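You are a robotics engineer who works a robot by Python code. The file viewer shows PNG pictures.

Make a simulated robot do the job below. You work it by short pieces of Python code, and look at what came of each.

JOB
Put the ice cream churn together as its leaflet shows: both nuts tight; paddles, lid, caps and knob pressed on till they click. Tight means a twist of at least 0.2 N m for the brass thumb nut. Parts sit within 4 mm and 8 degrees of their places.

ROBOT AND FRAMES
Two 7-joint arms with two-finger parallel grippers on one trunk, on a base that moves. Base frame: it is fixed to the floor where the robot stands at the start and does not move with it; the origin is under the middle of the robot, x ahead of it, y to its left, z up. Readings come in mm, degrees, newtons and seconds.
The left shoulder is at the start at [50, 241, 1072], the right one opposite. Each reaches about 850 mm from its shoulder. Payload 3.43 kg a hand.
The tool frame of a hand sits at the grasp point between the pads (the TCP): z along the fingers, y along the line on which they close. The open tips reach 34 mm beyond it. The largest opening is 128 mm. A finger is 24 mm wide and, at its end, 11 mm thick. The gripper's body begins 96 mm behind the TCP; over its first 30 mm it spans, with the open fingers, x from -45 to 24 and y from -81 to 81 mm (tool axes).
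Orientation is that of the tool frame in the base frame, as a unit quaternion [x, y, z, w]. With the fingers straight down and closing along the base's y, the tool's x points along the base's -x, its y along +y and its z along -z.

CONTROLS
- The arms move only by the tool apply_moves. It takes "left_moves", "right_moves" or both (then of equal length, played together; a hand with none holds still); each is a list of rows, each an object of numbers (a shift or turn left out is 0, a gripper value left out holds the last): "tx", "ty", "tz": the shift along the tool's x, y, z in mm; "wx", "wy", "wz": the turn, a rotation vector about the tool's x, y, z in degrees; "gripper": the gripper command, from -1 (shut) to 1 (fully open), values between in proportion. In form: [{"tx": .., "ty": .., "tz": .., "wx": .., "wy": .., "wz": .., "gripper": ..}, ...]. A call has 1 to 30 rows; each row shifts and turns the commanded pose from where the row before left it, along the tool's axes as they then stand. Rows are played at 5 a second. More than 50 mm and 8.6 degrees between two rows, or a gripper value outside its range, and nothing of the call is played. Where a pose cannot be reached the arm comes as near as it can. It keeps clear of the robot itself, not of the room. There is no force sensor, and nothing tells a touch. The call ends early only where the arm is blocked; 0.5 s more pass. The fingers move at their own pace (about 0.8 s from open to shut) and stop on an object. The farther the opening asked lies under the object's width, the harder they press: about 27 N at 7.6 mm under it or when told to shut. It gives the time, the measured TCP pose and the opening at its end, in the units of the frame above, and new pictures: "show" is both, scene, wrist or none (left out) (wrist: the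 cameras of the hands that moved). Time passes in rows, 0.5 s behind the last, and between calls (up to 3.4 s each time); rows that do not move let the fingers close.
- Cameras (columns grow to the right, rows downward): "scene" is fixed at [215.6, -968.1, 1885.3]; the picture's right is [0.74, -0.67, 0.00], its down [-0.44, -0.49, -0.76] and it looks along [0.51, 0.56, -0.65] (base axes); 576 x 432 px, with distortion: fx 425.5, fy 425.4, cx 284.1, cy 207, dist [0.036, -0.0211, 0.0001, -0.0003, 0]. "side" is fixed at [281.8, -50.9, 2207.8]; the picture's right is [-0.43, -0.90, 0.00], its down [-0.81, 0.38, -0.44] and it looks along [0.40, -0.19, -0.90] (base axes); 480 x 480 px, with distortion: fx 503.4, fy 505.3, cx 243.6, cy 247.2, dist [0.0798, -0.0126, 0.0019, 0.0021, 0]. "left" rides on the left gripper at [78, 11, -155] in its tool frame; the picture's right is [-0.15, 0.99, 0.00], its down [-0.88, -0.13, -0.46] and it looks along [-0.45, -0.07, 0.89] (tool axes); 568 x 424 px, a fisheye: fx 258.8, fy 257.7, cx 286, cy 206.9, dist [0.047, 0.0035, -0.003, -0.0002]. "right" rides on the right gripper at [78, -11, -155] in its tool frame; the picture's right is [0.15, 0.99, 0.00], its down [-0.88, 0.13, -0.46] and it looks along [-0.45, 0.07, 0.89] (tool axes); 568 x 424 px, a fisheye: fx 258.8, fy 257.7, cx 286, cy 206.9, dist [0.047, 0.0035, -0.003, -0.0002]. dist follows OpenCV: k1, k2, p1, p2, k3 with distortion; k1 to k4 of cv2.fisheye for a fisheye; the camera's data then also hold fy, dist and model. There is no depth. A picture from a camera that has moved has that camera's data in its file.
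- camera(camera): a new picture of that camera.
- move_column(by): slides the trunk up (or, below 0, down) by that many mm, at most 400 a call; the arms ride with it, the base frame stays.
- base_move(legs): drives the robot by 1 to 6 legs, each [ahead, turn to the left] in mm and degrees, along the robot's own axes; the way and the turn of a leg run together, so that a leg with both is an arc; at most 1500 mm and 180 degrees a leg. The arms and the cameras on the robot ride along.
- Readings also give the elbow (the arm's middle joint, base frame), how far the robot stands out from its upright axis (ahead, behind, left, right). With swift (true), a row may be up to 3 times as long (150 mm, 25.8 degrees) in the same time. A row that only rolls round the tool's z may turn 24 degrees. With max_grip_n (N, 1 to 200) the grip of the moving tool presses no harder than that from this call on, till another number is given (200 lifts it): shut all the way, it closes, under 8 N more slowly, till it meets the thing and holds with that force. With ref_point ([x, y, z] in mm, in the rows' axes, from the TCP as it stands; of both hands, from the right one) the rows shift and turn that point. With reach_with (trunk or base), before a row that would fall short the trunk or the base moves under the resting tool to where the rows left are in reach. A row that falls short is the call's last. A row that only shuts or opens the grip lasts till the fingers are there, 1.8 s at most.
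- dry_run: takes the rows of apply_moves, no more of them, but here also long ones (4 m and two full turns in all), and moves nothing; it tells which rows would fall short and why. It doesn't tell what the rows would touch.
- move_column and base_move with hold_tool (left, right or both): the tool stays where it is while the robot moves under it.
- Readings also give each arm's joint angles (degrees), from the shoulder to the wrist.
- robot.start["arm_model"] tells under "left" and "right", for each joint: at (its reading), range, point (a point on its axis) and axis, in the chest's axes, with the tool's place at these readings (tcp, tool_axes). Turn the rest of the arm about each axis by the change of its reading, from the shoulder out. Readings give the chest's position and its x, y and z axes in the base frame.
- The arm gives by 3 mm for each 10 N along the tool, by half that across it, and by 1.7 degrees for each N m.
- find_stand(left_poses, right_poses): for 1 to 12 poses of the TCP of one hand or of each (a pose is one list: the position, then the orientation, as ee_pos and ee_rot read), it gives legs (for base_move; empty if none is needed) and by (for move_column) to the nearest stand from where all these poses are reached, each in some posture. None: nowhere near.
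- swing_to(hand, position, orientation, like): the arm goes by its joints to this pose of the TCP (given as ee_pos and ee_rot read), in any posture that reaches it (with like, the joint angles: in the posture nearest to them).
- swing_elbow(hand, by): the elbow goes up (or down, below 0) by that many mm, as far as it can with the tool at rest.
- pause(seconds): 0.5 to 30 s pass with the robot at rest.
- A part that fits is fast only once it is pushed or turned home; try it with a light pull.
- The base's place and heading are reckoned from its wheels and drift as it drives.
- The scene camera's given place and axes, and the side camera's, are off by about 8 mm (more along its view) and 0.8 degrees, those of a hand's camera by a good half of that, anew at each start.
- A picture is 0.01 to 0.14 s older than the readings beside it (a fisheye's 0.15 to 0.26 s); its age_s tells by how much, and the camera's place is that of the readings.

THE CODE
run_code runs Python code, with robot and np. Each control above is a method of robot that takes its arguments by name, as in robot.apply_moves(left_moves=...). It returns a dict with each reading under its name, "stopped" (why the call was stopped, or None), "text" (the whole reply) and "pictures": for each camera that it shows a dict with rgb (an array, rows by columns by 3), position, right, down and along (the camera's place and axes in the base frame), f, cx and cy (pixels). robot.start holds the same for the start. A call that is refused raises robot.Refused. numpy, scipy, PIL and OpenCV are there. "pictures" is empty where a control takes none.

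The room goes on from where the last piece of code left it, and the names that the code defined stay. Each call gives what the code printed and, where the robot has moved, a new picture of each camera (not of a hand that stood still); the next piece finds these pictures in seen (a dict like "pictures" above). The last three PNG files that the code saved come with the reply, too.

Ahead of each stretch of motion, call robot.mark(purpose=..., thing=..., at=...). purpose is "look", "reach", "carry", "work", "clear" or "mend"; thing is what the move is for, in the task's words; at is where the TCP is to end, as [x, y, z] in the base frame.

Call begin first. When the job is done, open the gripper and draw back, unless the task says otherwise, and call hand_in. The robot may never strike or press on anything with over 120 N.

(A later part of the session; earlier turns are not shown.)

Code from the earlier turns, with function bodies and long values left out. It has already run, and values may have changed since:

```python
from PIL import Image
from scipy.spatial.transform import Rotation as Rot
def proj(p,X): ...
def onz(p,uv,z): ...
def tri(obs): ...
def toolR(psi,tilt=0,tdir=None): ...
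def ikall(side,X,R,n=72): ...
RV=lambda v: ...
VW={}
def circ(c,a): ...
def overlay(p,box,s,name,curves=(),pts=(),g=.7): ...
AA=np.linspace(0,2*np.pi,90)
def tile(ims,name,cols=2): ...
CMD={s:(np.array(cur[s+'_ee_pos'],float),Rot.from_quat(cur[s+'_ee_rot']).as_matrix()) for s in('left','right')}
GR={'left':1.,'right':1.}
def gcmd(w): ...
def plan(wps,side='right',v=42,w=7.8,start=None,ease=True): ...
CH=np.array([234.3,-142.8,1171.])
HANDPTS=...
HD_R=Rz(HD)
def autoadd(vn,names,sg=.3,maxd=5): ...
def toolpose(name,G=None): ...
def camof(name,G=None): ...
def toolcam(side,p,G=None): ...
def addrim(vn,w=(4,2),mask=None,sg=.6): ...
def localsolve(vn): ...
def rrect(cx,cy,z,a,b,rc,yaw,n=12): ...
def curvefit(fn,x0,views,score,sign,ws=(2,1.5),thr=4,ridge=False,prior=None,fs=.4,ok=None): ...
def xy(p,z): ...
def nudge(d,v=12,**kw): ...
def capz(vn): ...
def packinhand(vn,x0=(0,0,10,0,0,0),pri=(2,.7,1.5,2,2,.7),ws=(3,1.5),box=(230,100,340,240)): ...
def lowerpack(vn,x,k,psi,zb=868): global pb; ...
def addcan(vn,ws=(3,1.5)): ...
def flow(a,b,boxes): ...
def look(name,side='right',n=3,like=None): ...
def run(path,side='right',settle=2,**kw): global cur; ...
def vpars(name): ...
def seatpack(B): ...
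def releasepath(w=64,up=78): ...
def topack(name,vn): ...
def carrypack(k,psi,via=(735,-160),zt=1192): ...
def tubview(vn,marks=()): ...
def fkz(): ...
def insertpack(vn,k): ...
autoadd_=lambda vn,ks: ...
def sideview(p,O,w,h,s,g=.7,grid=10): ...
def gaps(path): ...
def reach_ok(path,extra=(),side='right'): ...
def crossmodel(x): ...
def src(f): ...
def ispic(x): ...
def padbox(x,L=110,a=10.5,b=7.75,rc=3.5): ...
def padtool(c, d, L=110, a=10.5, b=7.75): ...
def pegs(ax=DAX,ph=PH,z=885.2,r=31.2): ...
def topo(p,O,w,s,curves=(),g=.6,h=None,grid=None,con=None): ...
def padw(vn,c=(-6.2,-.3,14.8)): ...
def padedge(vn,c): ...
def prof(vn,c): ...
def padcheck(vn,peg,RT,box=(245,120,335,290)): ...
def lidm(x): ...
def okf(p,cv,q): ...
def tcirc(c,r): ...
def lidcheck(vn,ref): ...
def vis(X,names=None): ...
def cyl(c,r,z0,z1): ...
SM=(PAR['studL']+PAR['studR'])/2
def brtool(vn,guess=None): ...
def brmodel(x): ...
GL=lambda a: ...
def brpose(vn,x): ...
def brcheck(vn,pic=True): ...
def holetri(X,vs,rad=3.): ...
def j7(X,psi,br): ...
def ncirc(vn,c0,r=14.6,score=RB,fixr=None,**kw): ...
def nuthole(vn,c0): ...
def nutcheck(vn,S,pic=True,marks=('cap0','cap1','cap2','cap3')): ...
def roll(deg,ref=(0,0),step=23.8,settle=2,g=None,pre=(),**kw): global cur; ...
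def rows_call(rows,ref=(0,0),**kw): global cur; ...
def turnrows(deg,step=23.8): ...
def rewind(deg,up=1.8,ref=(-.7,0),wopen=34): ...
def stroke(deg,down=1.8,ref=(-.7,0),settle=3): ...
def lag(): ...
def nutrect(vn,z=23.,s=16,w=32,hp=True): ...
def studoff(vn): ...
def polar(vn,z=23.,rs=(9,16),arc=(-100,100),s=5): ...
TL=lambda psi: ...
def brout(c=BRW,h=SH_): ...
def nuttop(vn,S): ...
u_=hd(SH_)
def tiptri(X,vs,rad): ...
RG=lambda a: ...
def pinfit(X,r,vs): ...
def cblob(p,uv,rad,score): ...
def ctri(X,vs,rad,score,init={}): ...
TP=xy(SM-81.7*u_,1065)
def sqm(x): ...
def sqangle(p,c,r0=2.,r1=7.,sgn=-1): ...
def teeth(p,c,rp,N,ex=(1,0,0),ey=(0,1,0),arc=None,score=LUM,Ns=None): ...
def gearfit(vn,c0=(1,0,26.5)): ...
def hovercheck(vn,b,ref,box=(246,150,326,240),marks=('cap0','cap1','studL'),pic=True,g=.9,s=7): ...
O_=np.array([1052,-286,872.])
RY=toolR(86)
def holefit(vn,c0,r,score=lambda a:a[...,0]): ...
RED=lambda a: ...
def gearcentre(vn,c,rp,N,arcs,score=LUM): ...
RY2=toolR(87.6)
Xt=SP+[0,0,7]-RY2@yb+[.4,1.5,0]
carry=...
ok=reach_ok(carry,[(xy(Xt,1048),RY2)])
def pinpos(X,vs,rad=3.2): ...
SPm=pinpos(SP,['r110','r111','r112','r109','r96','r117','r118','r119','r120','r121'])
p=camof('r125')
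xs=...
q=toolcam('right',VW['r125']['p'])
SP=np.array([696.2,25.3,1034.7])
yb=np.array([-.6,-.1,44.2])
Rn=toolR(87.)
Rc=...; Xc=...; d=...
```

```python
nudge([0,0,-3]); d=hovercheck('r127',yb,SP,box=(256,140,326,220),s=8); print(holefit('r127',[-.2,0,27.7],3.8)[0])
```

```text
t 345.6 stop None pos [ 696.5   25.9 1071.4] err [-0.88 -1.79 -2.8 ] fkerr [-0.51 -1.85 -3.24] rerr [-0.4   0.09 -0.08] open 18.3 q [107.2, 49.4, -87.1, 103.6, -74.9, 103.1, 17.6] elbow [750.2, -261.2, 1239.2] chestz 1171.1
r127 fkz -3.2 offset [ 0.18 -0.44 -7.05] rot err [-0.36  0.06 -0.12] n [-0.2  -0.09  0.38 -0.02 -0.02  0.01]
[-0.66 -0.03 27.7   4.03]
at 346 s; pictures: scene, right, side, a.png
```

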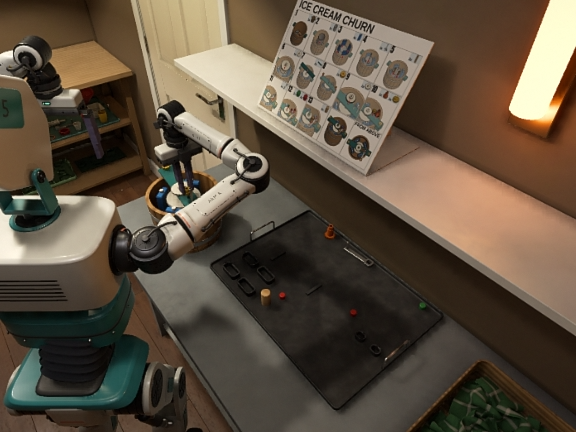

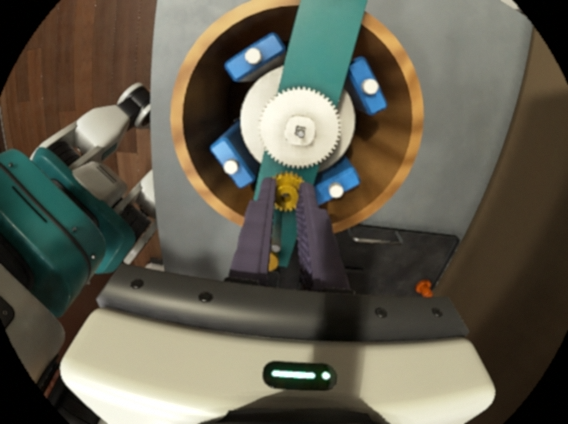

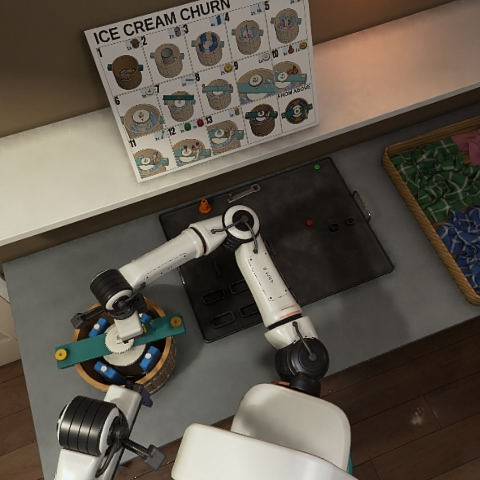

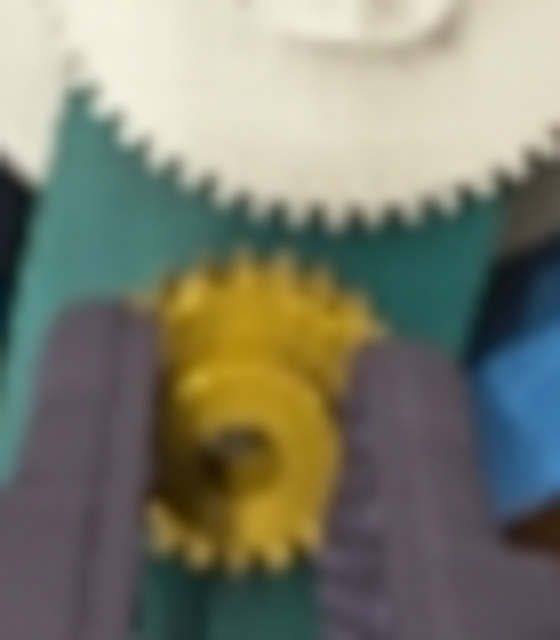

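```python
Xc,Rc=CMD['right']
run([(Xc+[0,.2,-d],Rc,-1.) for d in (6,11.5,14.5,17)]); d=hovercheck('r128',yb,SP,box=(256,140,326,220),s=8)
```

```text
t 346.9 stop None pos [ 696.3   25.6 1056.5] err [-1.08 -2.29 -0.7 ] fkerr [-0.44 -2.33 -2.32] rerr [-0.4   0.09 -0.16] open 18.3 q [105.5, 50.0, -87.7, 104.9, -76.4, 101.5, 18.0] elbow [750.7, -261.1, 1232.2] chestz 1171.1
r128 fkz -2.3 offset [  0.29  -0.51 -22.96] rot err [-0.41  0.08 -0.18] n [ 0.12  0.13  0.16 -0.02 -0.03  0.01]
at 347 s; pictures: scene, right, side, a.png
```

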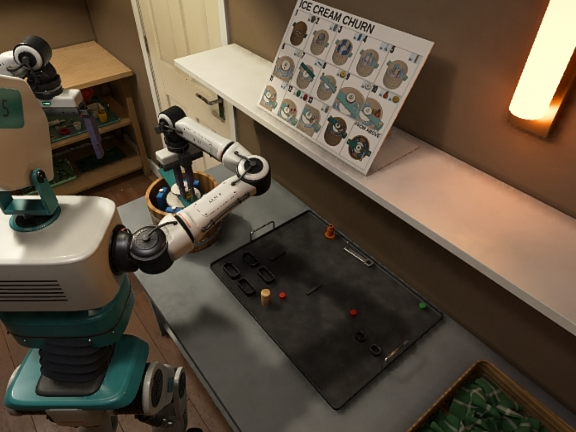

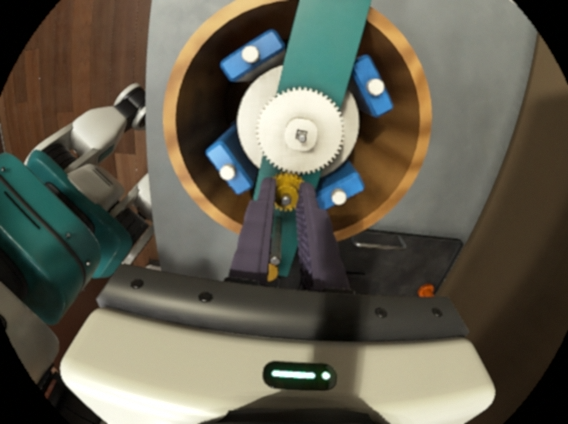

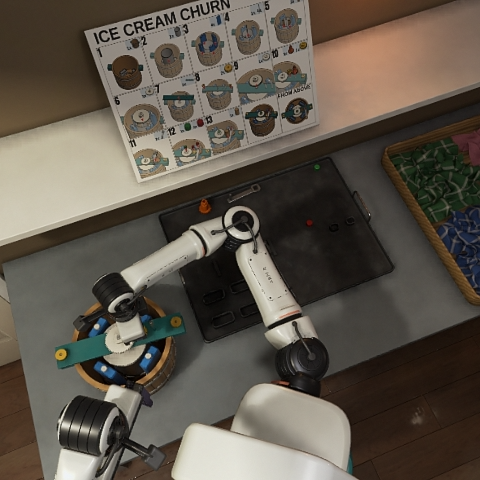

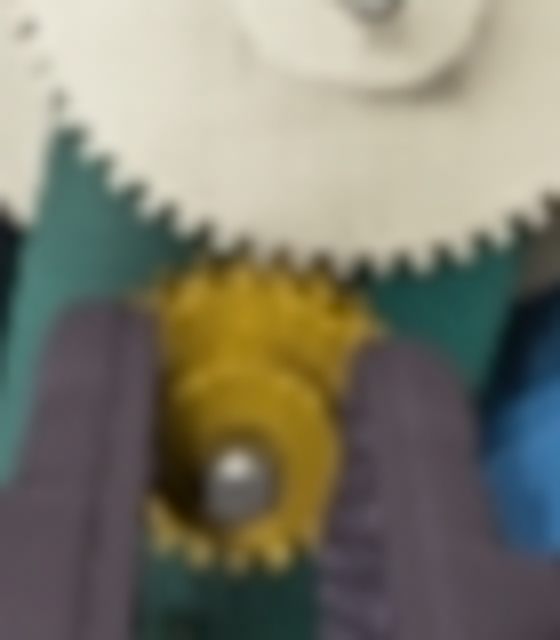

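```python
Xc,Rc=CMD['right']
run([(Xc+[0,.2,-d],Rc,-1.) for d in (4,7)]); d=hovercheck('r129',yb,SP,box=(256,140,326,220),s=8)
# orange gear on the tray
def ormodel(x):
    c=[x[0],x[1]]; return [rrect(x[0],x[1],x[2],x[3],x[3],.5,x[4],n=10)]
xo,data,m=curvefit(ormodel,[1056,-282.5,873,4,25],['r73','r72','r74','r75'],RED,0,ws=(4,2.5,1.5,1),thr=2,prior=[9,9,9,1,60]); print(xo,m)
ims=[]
for vn in ['r73','r72','r81','r82','r102','r101']:
    p=camof(vn); u=proj(p,xo[:3]-[0,0,20]); k=40*p['f']/np.linalg.norm(O_-p['position']); ims.append(overlay(p,(u[0]-k,u[1]-k,u[0]+k,u[1]+k),230/k,None,cyl(xo,19.6,831.5,831.5)+ormodel(xo)+cyl(xo,11.5,860,860),g=.8))
tile(ims,'b.png',3)
```

```text
t 347.8 stop None pos [ 696.7   26.5 1050.7] err [-0.68 -1.59  0.5 ] fkerr [-0.2  -2.49 -0.95] rerr [-0.17 -0.16 -0.4 ] open 18.3 q [104.9, 50.3, -87.9, 105.4, -77.0, 100.8, 18.0] elbow [755.3, -258.3, 1227.3] chestz 1171.2
r129 fkz -1.0 offset [  0.1   -0.48 -28.63] rot err [-0.28 -0.04 -0.26] n [-0.59 -0.37  0.23 -0.03  0.01  0.04]
[1057.73 -281.9   872.07    5.45   37.73] 0.23504068660138494
at 348 s; pictures: scene, right, side, a.png, b.png
```

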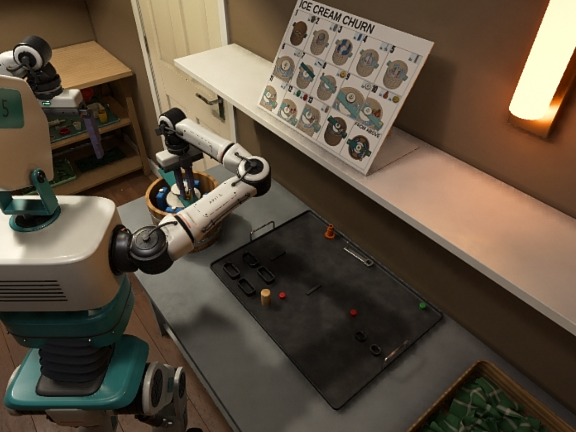

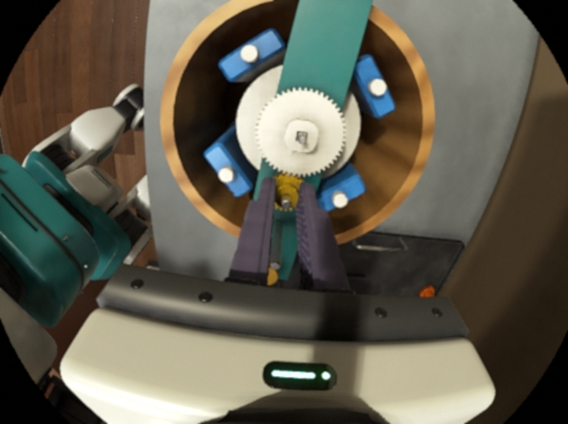

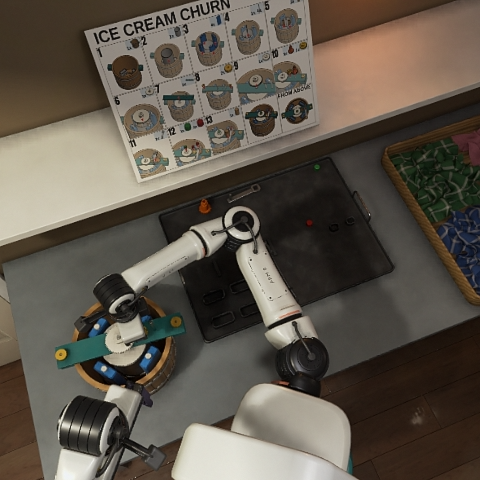

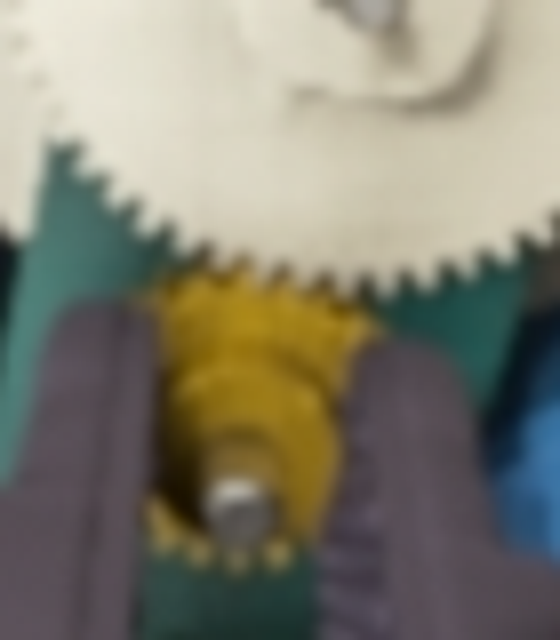

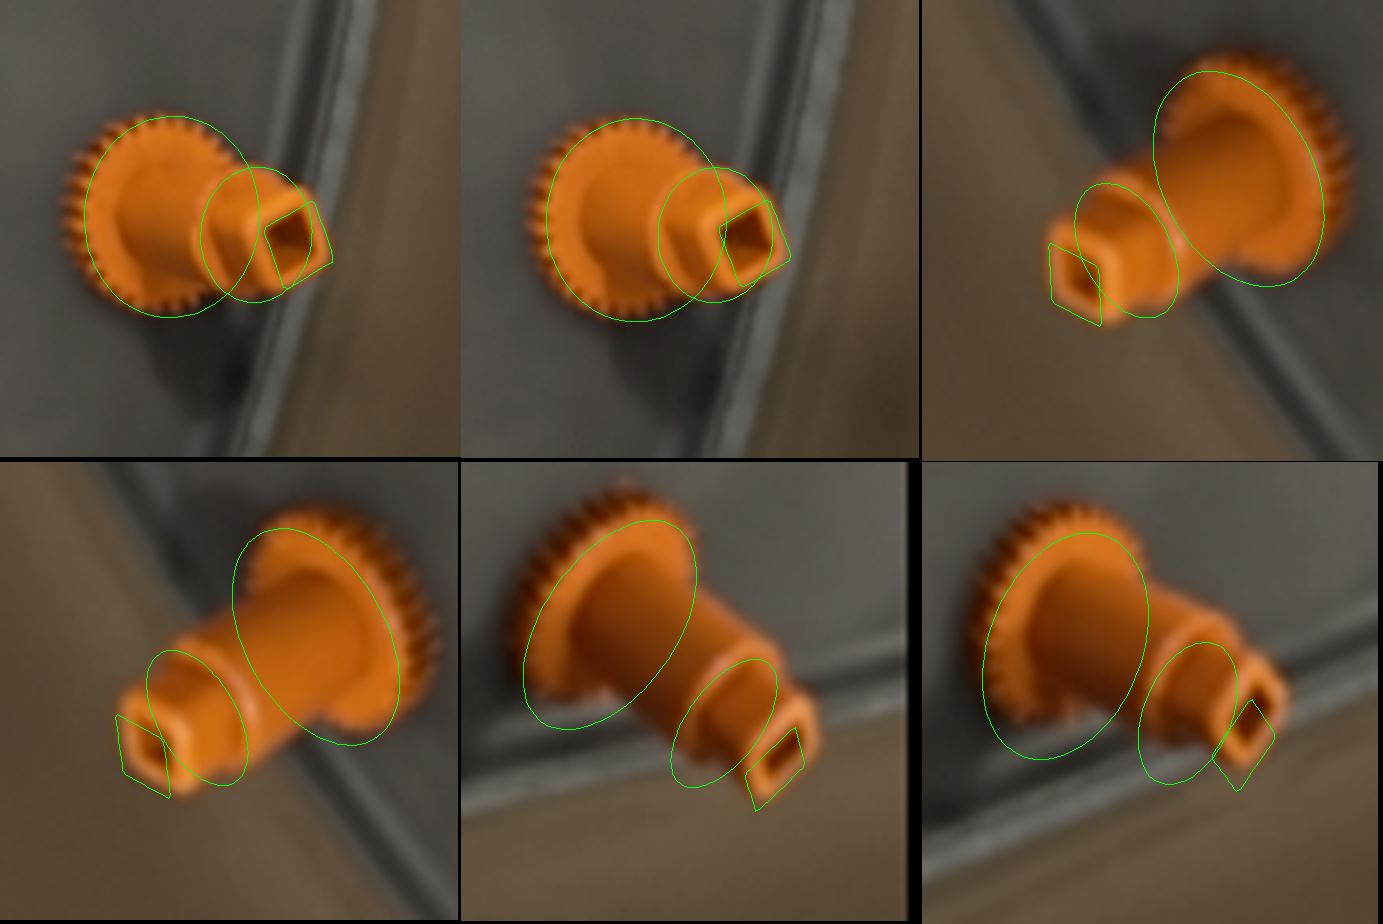

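```python
OH,e=holetri(np.array([1054.8,-281.3,873.]),['r73','r72','r81','r82','r102','r101'],4.); print(OH,e)
def orm(x): return [circ([x[0],x[1],831.6,x[2]],np.radians(np.linspace(110,250,40)))]
for v in ('r73','r72'): print(teeth(camof(v),xy(OH,831.6),18.6,28,Ns=range(25,33),arc=[(95,265)],score=RED), sqangle(camof(v),OH,2,6.))
def oo(x): return [rrect(x[0],x[1],x[2],7.5,7.5,1.5,x[3],n=10),rrect(x[0],x[1],x[2],4,4,.5,x[3],n=10)]
ims=[]
for vn in ['r73','r82','r102']:
    p=camof(vn); u=proj(p,OH-[0,0,20]); k=40*p['f']/np.linalg.norm(OH-p['position']); ims.append(overlay(p,(u[0]-k,u[1]-k,u[0]+k,u[1]+k),230/k,None,cyl(OH,19.6,831.5,831.5)+oo([*OH,37.7])+cyl(OH,11.5,860,860),g=.8))
tile(ims,'a.png',3)
for psi,t in ((174,8),(174,11),(170,12),(174,14)):
    R_=toolR(psi,t,psi-180); X_=xy(OH,853)-R_[:,2]*25
    S_=ikall('right',HD_R.T@(X_-CH),HD_R.T@R_,36); S_=[s for s in S_ if s[0][5]>0 and s[1]>2 and -135<s[0][2]<-60]
    print(psi,t,[np.round(s[0]) for s in S_[::2]]); gaps([(X_,R_,0)])
print(HANDPTS)
```

```text
[1054.28 -281.35  872.37] [array([-1.47, -0.61]), array([-1.43, -0.64]), array([0.21, 0.24]), array([-0.85,  0.58]), array([ 0.32, -0.03]), array([-0.45,  1.58])]
{25: np.float64(6.5), 26: np.float64(9.3), 27: np.float64(7.0), 28: np.float64(2.1), 29: np.float64(0.6), 30: np.float64(1.0), 31: np.float64(1.8), 32: np.float64(1.1)} 36.91624344112772
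{25: np.float64(5.8), 26: np.float64(7.1), 27: np.float64(4.7), 28: np.float64(1.1), 29: np.float64(0.7), 30: np.float64(1.5), 31: np.float64(1.4), 32: np.float64(0.5)} 38.4184119958518
174 8 [array([ 102.,   70., -127.,   48.,  -73.,   67., -151.]), array([  78.,   73.,  -86.,   48.,  -92.,   76., -150.])]
rows 1 shelf/wall gaps: hand 12 wrist 28
174 11 [array([ 106.,   73., -129.,   55.,  -78.,   64., -146.]), array([  73.,   76.,  -79.,   55.,  -96.,   74., -146.])]
rows 1 shelf/wall gaps: hand 19 wrist 42
170 12 [array([ 106.,   74., -128.,   56.,  -81.,   64., -140.]), array([  71.,   76.,  -77.,   56.,  -99.,   74., -140.])]
rows 1 shelf/wall gaps: hand 16 wrist 46
174 14 [array([ 109.,   76., -131.,   60.,  -83.,   62., -142.]), array([  65.,   78.,  -71.,   60., -101.,   72., -142.])]
rows 1 shelf/wall gaps: hand 26 wrist 55
[[ -45.   81.  -96.]
 [ -45.  -81.  -96.]
 [  24.   81.  -96.]
 [  24.  -81.  -96.]
 [ -45.   81. -160.]
 [ -45.  -81. -160.]
 [  24.   81. -160.]
 [  24.  -81. -160.]
 [ 110.  -35. -150.]
 [ 110.   15. -150.]
 [ 110.  -35. -190.]
 [ 110.   15. -190.]]
at 348 s; pictures: a.png
```

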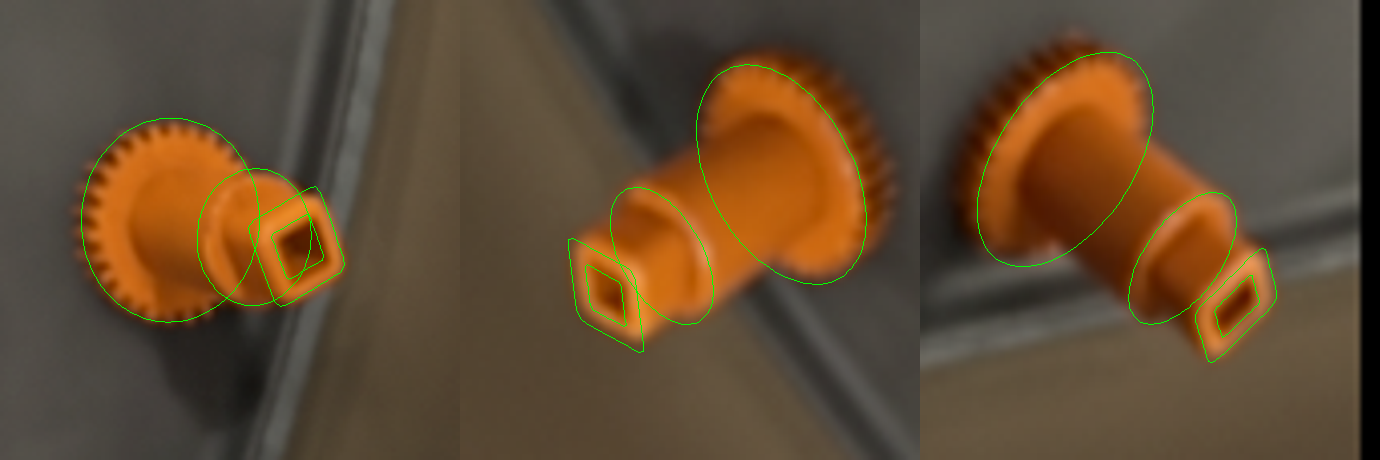

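```python
OH=np.array([1054.2,-281.3,872.6]); RO=toolR(176,11,-4); Xg=xy(OH,853)-RO[:,2]*25
Xc,Rc=CMD['right']; Xo=Xc+[0,0,1.5]; g0=GR['right']; GR['right']=gcmd(30)
path=plan([(xy(Xo,1068),Rc,30),(xy(Xo,1081)+[24,-2,0],toolR(90),32),((778,-30,1066),toolR(104),36),((812,-120,985),toolR(120,2,-60),38),((895,-220,945),toolR(145,6,-35),38),(Xg-RO[:,2]*55+[-30,6,0],toolR(170,10.5,-10),38),(Xg-RO[:,2]*34,RO,38)],start=(Xo,Rc))
GR['right']=g0
gaps(path)
if reach_ok(path,[(Xg,RO)]):
    robot.mark(purpose='clear',thing='yellow gear',at=[float(v) for v in xy(Xc,1068)])
    run([(Xo,Rc,gcmd(30))],settle=1); look('r130'); addrim('r130',(4,2)); autoadd('r130',['cap0','cap1','cap2','cap3'],maxd=3); localsolve('r130')
    robot.mark(purpose='reach',thing='orange gear',at=[float(v) for v in Xg])
    run(path); p=look('r131'); X,R=toolpose('r131'); print(R.T@(Xg-X),Rot.from_matrix(R@RO.T).as_rotvec(degrees=True))
    def oo(x): return [rrect(x[0],x[1],x[2],7,7,1.5,x[3],n=10),rrect(x[0],x[1],x[2],3.8,3.8,.5,x[3],n=10)]
    u=proj(p,OH-[0,0,20]); overlay(p,(u[0]-40,u[1]-45,u[0]+40,u[1]+40),9,'a.png',cyl(OH,18.5,831.5,831.5)+oo([*OH,37.7])+cyl(OH,11.2,860,860))
```

```text
rows 15 shelf/wall gaps: hand 28 wrist 26
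every row is in reach
t 348.6 stop None pos [ 696.1   27.8 1050.7] err [-1.28 -0.29 -1.  ] fkerr [-1.21 -0.42 -1.86] rerr [0.01 0.32 0.25] open 30.0 q [104.8, 50.2, -87.7, 105.2, -76.8, 100.5, 17.4] elbow [755.3, -258.3, 1227.3] chestz 1171.1
t 352.2 stop None pos [1040.3 -278.7  910.1] err [-2.67  1.81 -0.82] fkerr [-1.01  2.34 -1.61] rerr [-0.3   0.1  -0.06] open 38.3 q [90.5, 77.8, -97.1, 58.8, -92.9, 75.6, -145.8] elbow [727.6, -400.5, 1165.5] chestz 1170.6
[-2.05 -2.03 33.25] [-0.36  0.19 -0.04]
at 352 s; pictures: scene, right, side, a.png
```

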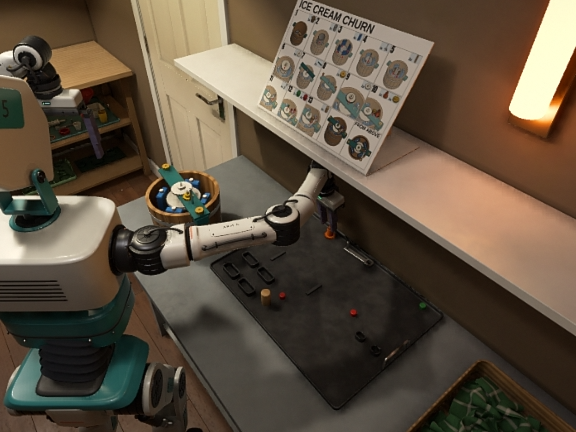

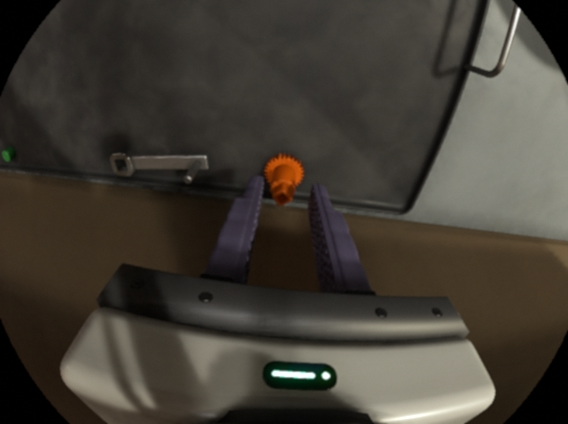

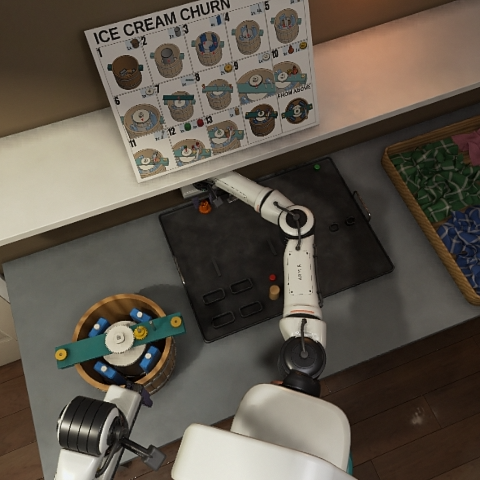

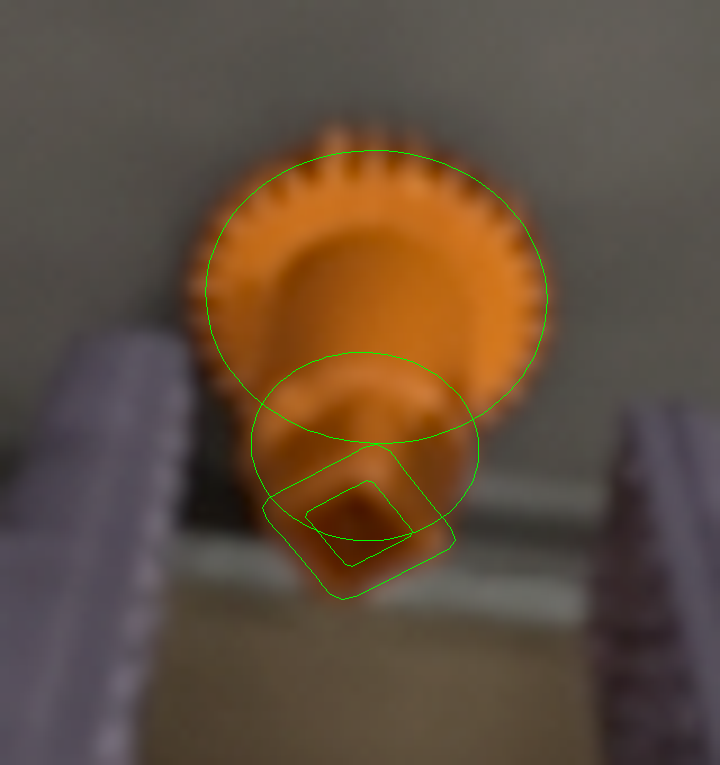

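```python
Xc,Rc=CMD['right']; Xn=Xc+Rc@[-1.5,-1.9,32.5]
run(plan([(Xn-Rc[:,2]*18,Rc,37),(Xn,Rc,35)],v=12,ease=False)); p=look('r132'); X,R=toolpose('r132'); print(R.T@(Xg-X))
u=proj(p,OH-[0,0,20]); overlay(p,(u[0]-40,u[1]-45,u[0]+40,u[1]+45),8,'a.png',cyl(OH,18.5,831.5,831.5)+oo([*OH,37.7])+cyl(OH,11.2,860,860))
```

```text
t 353.3 stop None pos [1050.3 -284.6  876.2] err [-0.19 -1.65 -3.1 ] fkerr [-1.15 -1.34 -2.15] rerr [-0.07 -0.13 -0.15] open 35.2 q [85.6, 76.2, -97.8, 54.7, -89.8, 70.1, -148.1] elbow [731.5, -395.1, 1160.7] chestz 1170.6
[ 0.34  3.57 -0.49]
at 353 s; pictures: scene, right, side, a.png
```

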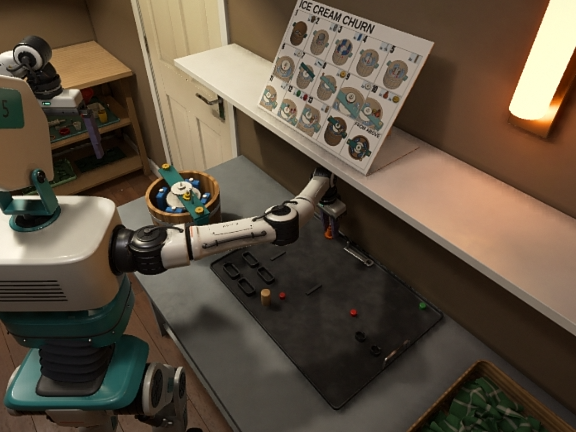

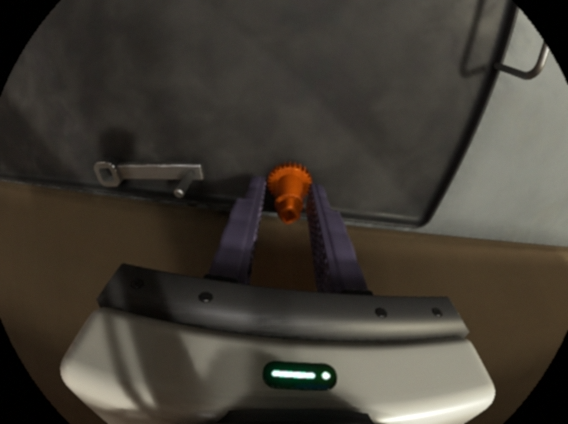

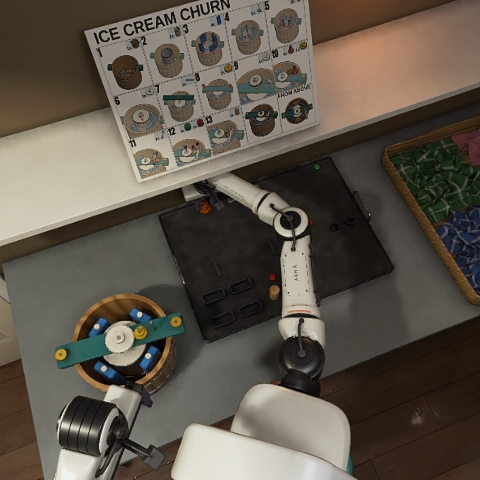

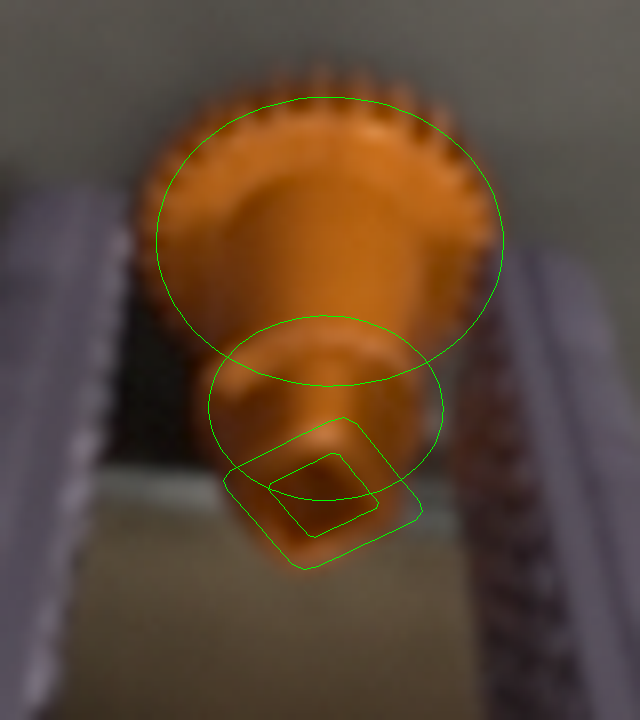

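```python
Xc,Rc=CMD['right']; Xc=Xc+Rc@[0,1.1,0]
r=run([(Xc,Rc,GR['right']),(Xc,Rc,-1.)],settle=1); look('r133',n=6); X,R=toolpose('r133')
# gear frame in the tool: z up along the gear's axis, x toward the camera side
def frame(up):
    up=np.array(up,float)/np.linalg.norm(up); ex_=np.array([1.,0,0]); ex_-=up*(ex_@up); ex_/=np.linalg.norm(ex_); return np.c_[ex_,np.cross(up,ex_),up]
Q0=frame(R.T@[0,0,1.]); o0=R.T@(xy(OH,824.2)-X); o0[1]=0; print(o0,Q0[:,2])
def ormod(x,parts=None):
    Q=Q0@RV([x[3],x[4],0]); o=o0+Q0@x[:3]
    cs=[circ([0,0,7.4,x[6]],np.radians(np.linspace(-50,50,50))),circ([0,0,35.5,x[7]],np.radians(np.linspace(-60,60,30))),rrect(0,0,48.4,3.8,3.8,.5,x[5],n=10),rrect(0,0,48.4,7,7,1.5,x[5],n=10),circ([0,0,7.4,x[7]],np.radians(np.linspace(-70,70,30)))]
    return [k@Q.T+o for k in cs]
q=toolcam('right',VW['r133']['p']); xin=np.array([0,0,0,0,0,37.7-176+180,18.3,11.])
tile([overlay(q,(256,152,316,235),10,None,ormod(xin),g=.55),overlay(q,(256,152,316,235),10,None,[],g=.55)],'a.png')
```

```text
t 354.1 stop None pos [1049.3 -282.1  877.3] err [-1.27 -0.25 -2.  ] fkerr [-1.32 -1.11 -2.25] rerr [-0.07 -0.13 -0.15] open 20.9 q [85.6, 76.1, -97.8, 54.8, -89.9, 70.1, -147.8] elbow [731.1, -391.8, 1161.4] chestz 1170.6
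[ 5.33  0.   53.06] [-0.19 -0.   -0.98]
at 354 s; pictures: scene, right, side, a.png
```

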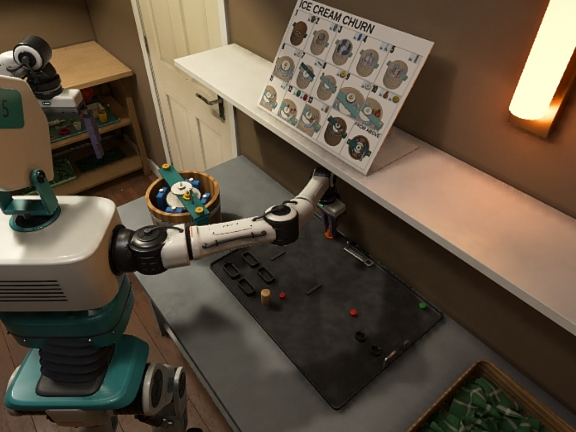

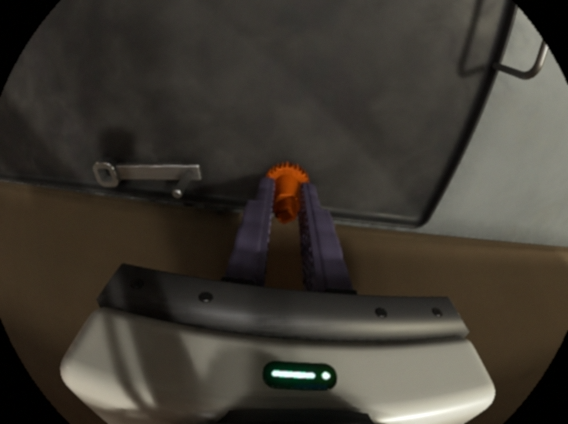

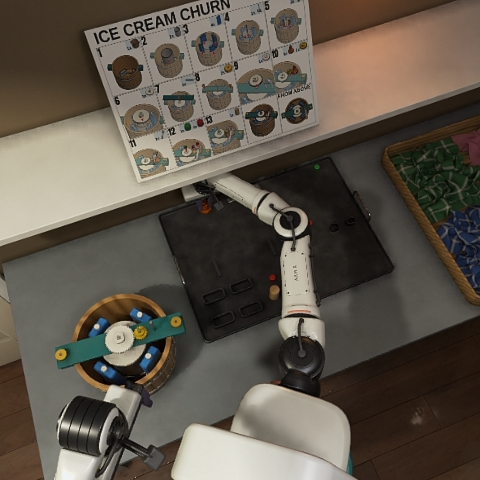

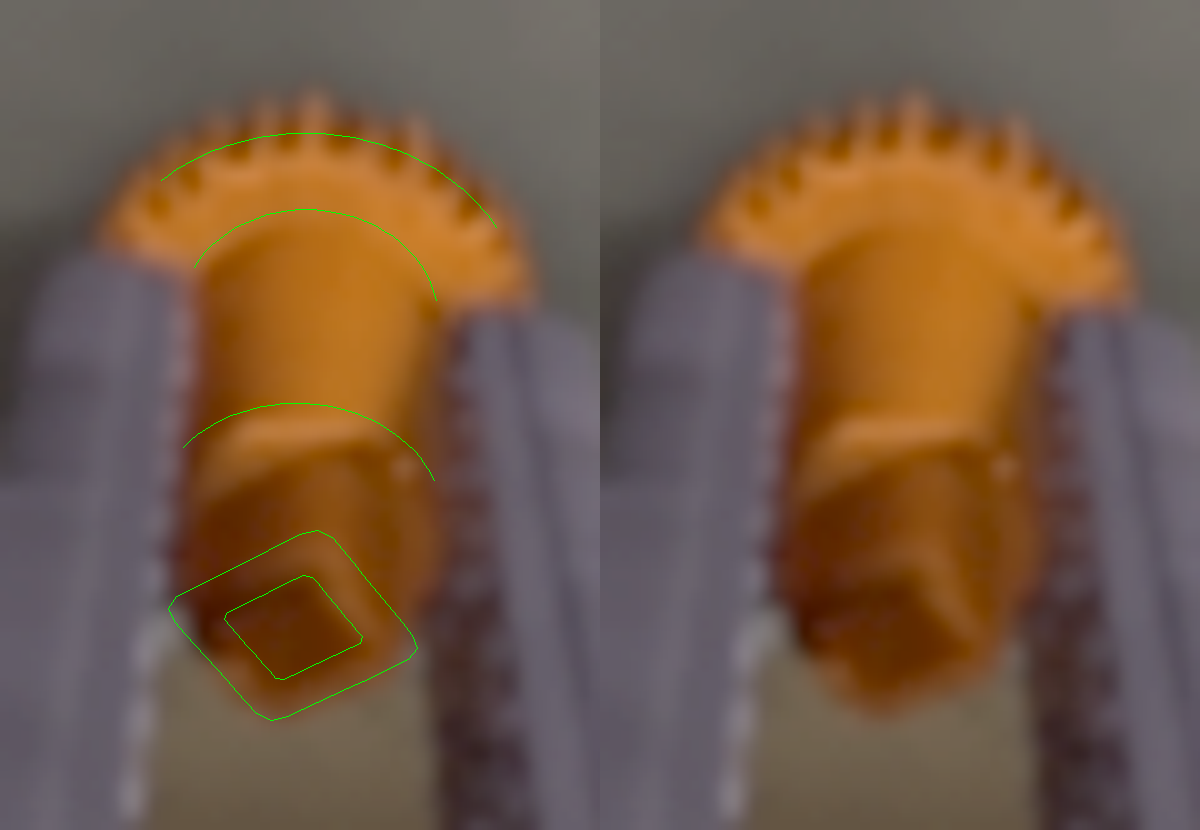

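```python
TPm=pinpos(np.array([691.3,-8.3,1066.]),['r110','r111','r112','r104','r105','r125','r126','r127','r128','r129']); print(TPm)
for rp in (16.5,17.2,17.9): print('orange',teeth(q,o0+Q0@[0,0,7.4],rp,26,ex=Q0[:,0],ey=Q0[:,1],arc=[(-48,48)],score=RED))
for vn in ('r129','r130'):
    p=camof(vn); print(vn,[teeth(p,xy(SP,1014),rp,24,arc=[(232,295)],score=RED) for rp in (15.3,16.)])
Image.fromarray(topo(camof('r130'),xy(SP,1014),70,12,[circ([*SP[:2],1014,16],AA),circ([*TPm[:2],1006.6,3.5],AA),circ([*TPm,3.5],AA)],g=.7)).save('a.png')
```

```text
r110 [ 0.46 -0.13  0.  ]
r111 [0.09 0.09 0.  ]
r112 [ 0.22 -0.24  0.  ]
r104 [1.01 1.07 0.  ]
r105 [0.48 1.12 0.  ]
r125 [-0.04 -1.5   0.  ]
r126 [-0.17 -1.55  0.  ]
r127 [-0.05 -1.16  0.  ]
r128 [-1.01 -3.95  0.  ]
r129 [-1.32 -6.69  0.  ]
[ 691.08   -8.78 1068.38]
orange (np.float64(7.34), np.float64(5.0))
orange (np.float64(7.33), np.float64(6.8))
orange (np.float64(7.19), np.float64(6.8))
r129 [(np.float64(4.14), np.float64(7.0)), (np.float64(4.36), np.float64(9.4))]
r130 [(np.float64(5.84), np.float64(1.9)), (np.float64(5.7), np.float64(2.8))]
at 354 s; pictures: a.png
```

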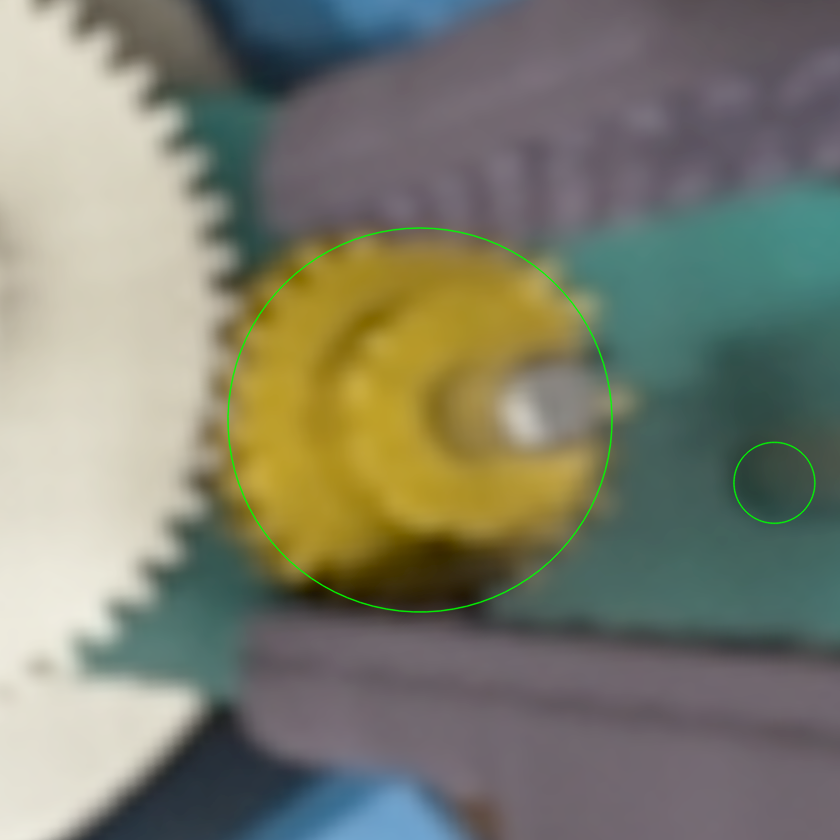

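```python
TP=np.array([691.55,-8.3,1067.6]); TO=lambda psi:toolR(psi,10.9,psi-180); RO2=TO(125.2); ob_=o0.copy()
print(RO2@Q0[:,2]); Xt=TP+[0,0,8]-RO2@ob_+[.5,1.3,0]; print(Xt)
carry=plan([(Xc+[-3,0,20],Rc),((1005,-278,922),TO(174)),((900,-230,950),TO(163)),((806,-145,1005),TO(150)),((755,-65,1105),TO(137)),(Xt+[20,-8,10],TO(127)),(Xt,RO2)])
gaps(carry); ok=reach_ok(carry,[(xy(Xt,1058),RO2)])
print([(round(np.linalg.norm((x+R_@ob_)[:2]-SM[:2])),round(np.linalg.norm((x+R_@ob_)[:2]-TP[:2])),round((x+R_@ob_)[2])) for x,R_,g in carry])
if ok:
    robot.mark(purpose='carry',thing='orange gear',at=[float(v) for v in xy(Xt,1060)])
    run(carry); d=hovercheck('r134',ob_,TP,marks=('cap0','cap1','cap2','cap3'),pic=False)
    q=toolcam('right',VW['r134']['p']); p=camof('r134')
    tile([overlay(q,(246,110,336,235),7,None,ormod(xin),g=.7),overlay(p,(246,110,336,235),7,None,cyl(TP,3.5,1006.6,1067.6)+cyl(SP,3.5,1034.7,1034.7),g=.7)],'a.png')
```

```text
[ 0. -0.  1.]
[ 689.29   -3.08 1128.71]
rows 15 shelf/wall gaps: hand 25 wrist 45
every row is in reach
[(497, 451, 850), (470, 421, 867), (439, 387, 879), (403, 349, 887), (368, 311, 896), (332, 273, 909), (297, 236, 924), (262, 200, 942), (230, 167, 965), (204, 141, 996), (178, 116, 1027), (149, 86, 1054), (116, 53, 1075), (86, 16, 1085), (82, 1, 1076)]
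t 357.7 stop None pos [ 690.    -2.3 1127.6] err [ 0.71  0.78 -1.11] fkerr [ 0.46  0.85 -1.77] rerr [ 0.14 -0.16  0.04] open 20.9 q [132.0, 42.8, -109.6, 102.1, -63.0, 104.2, -22.7] elbow [715.9, -262.0, 1329.0] chestz 1170.3
r134 fkz -1.8 offset [1.14 1.98 6.04] rot err [ 0.04 -0.07  0.15] n [ 0.01  0.1  -0.39 -0.09 -0.05  0.02]
at 358 s; pictures: scene, right, side, a.png
```

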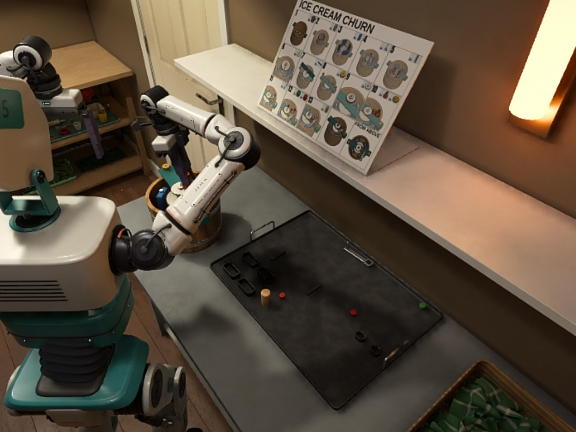

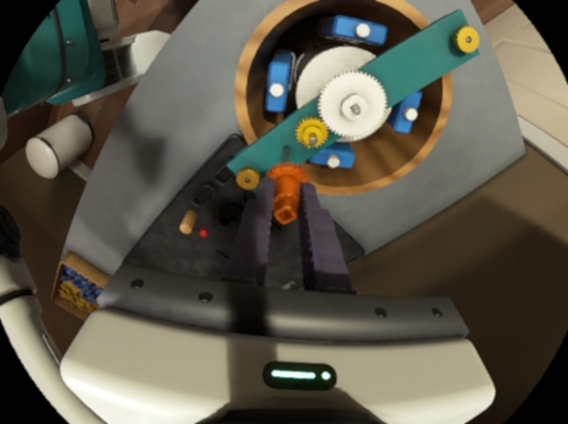

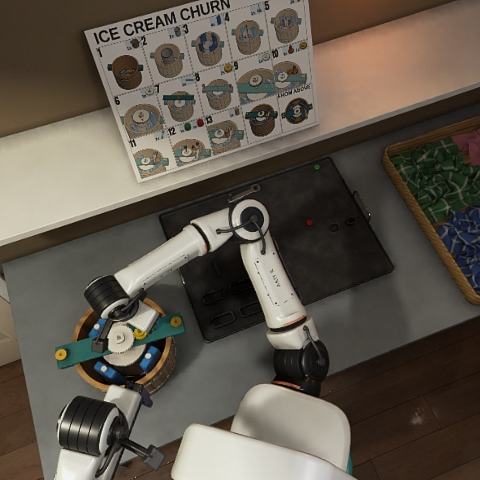

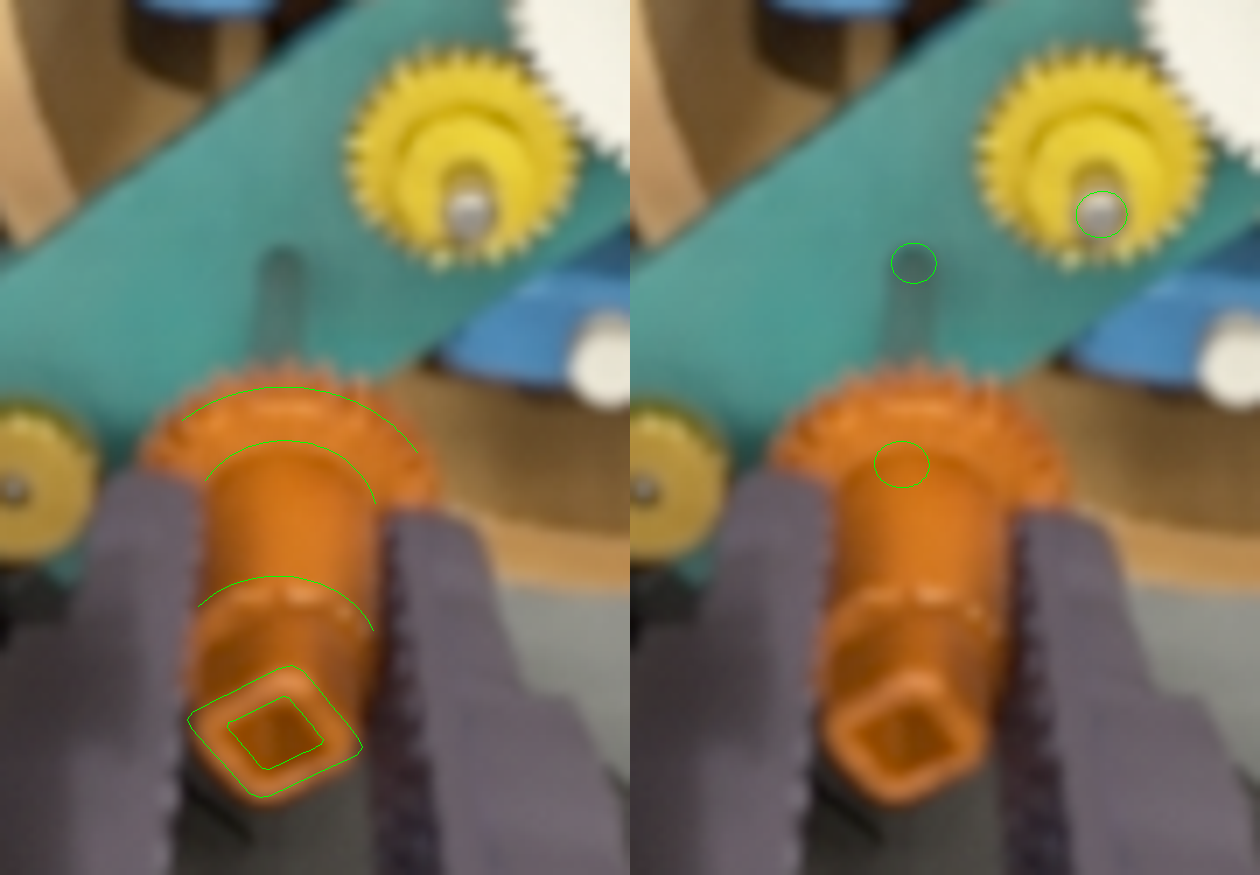

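```python
ob_=o0+Q0@[-.35,0,0]; Xc,Rc=CMD['right']; MK=('cap0','cap1','cap2','cap3')
run([(Xc+[-.8,-1.0,-d],Rc,-1.) for d in (1.5,3.5)]); d=hovercheck('r135',ob_,TP,marks=MK,pic=False)
print('yellow',teeth(camof('r135'),xy(SP,1014),16,24,arc=[(130,310)],score=RED),teeth(camof('r135'),xy(SP,1014),16,24,arc=[(225,300)],score=RED))
```

```text
t 358.5 stop None pos [ 687.5   -3.9 1123.9] err [-0.99  0.18 -1.31] fkerr [ 0.57  0.08 -1.33] rerr [-0.07 -0.04  0.18] open 20.9 q [131.9, 43.2, -109.7, 102.9, -63.2, 103.9, -22.4] elbow [716.0, -260.9, 1324.2] chestz 1170.3
r135 fkz -1.3 offset [-0.1   0.77  3.39] rot err [-0.01  0.01  0.25] n [-0.18  0.42  0.12 -0.03 -0.04  0.04]
yellow (np.float64(5.37), np.float64(5.3)) (np.float64(5.94), np.float64(5.5))
at 359 s; pictures: scene, right, side
```

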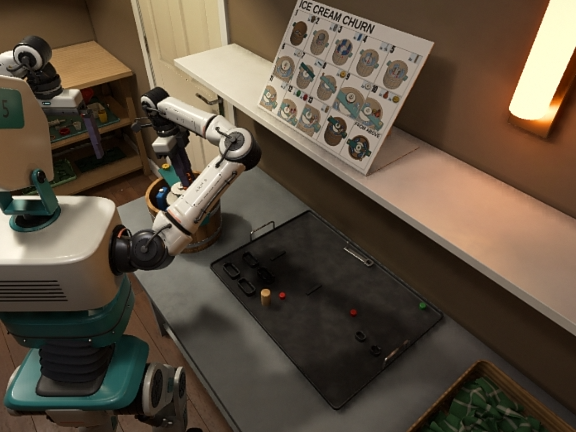

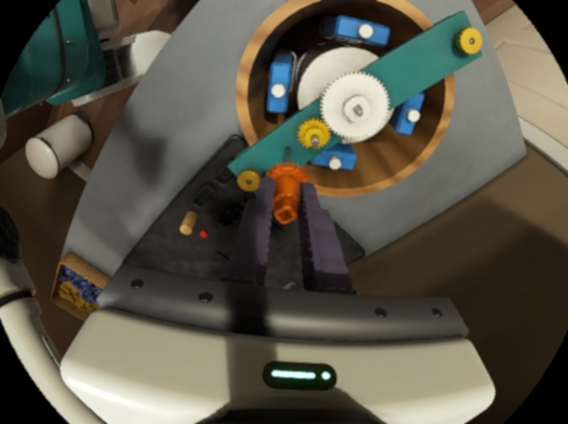

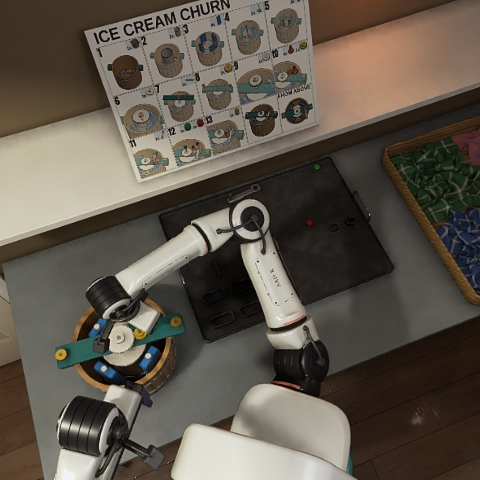

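```python
Xc,Rc=CMD['right']; Rn=TO(124.3); Xn=Xc+Rc@ob_-Rn@ob_+[0,-.5,0]
run([(Xn+[0,0,-d],Rn,-1.) for d in (2,5.5,9.5)]); d=hovercheck('r136',ob_,TP,marks=MK,box=(246,110,336,235),s=6)
```

```text
t 359.6 stop None pos [ 688.6   -4.7 1115.2] err [ 0.05 -0.16 -0.51] fkerr [ 0.18 -0.29 -0.65] rerr [-0.07 -0.23  0.01] open 20.9 q [132.1, 43.3, -111.3, 103.9, -63.3, 102.4, -21.2] elbow [718.2, -266.2, 1326.2] chestz 1171.2
r136 fkz -0.7 offset [-0.35 -0.4  -5.48] rot err [-0.09 -0.19  0.1 ] n [-0.49  0.51 -0.2  -0.04 -0.01  0.07]
at 360 s; pictures: scene, right, side, a.png
```

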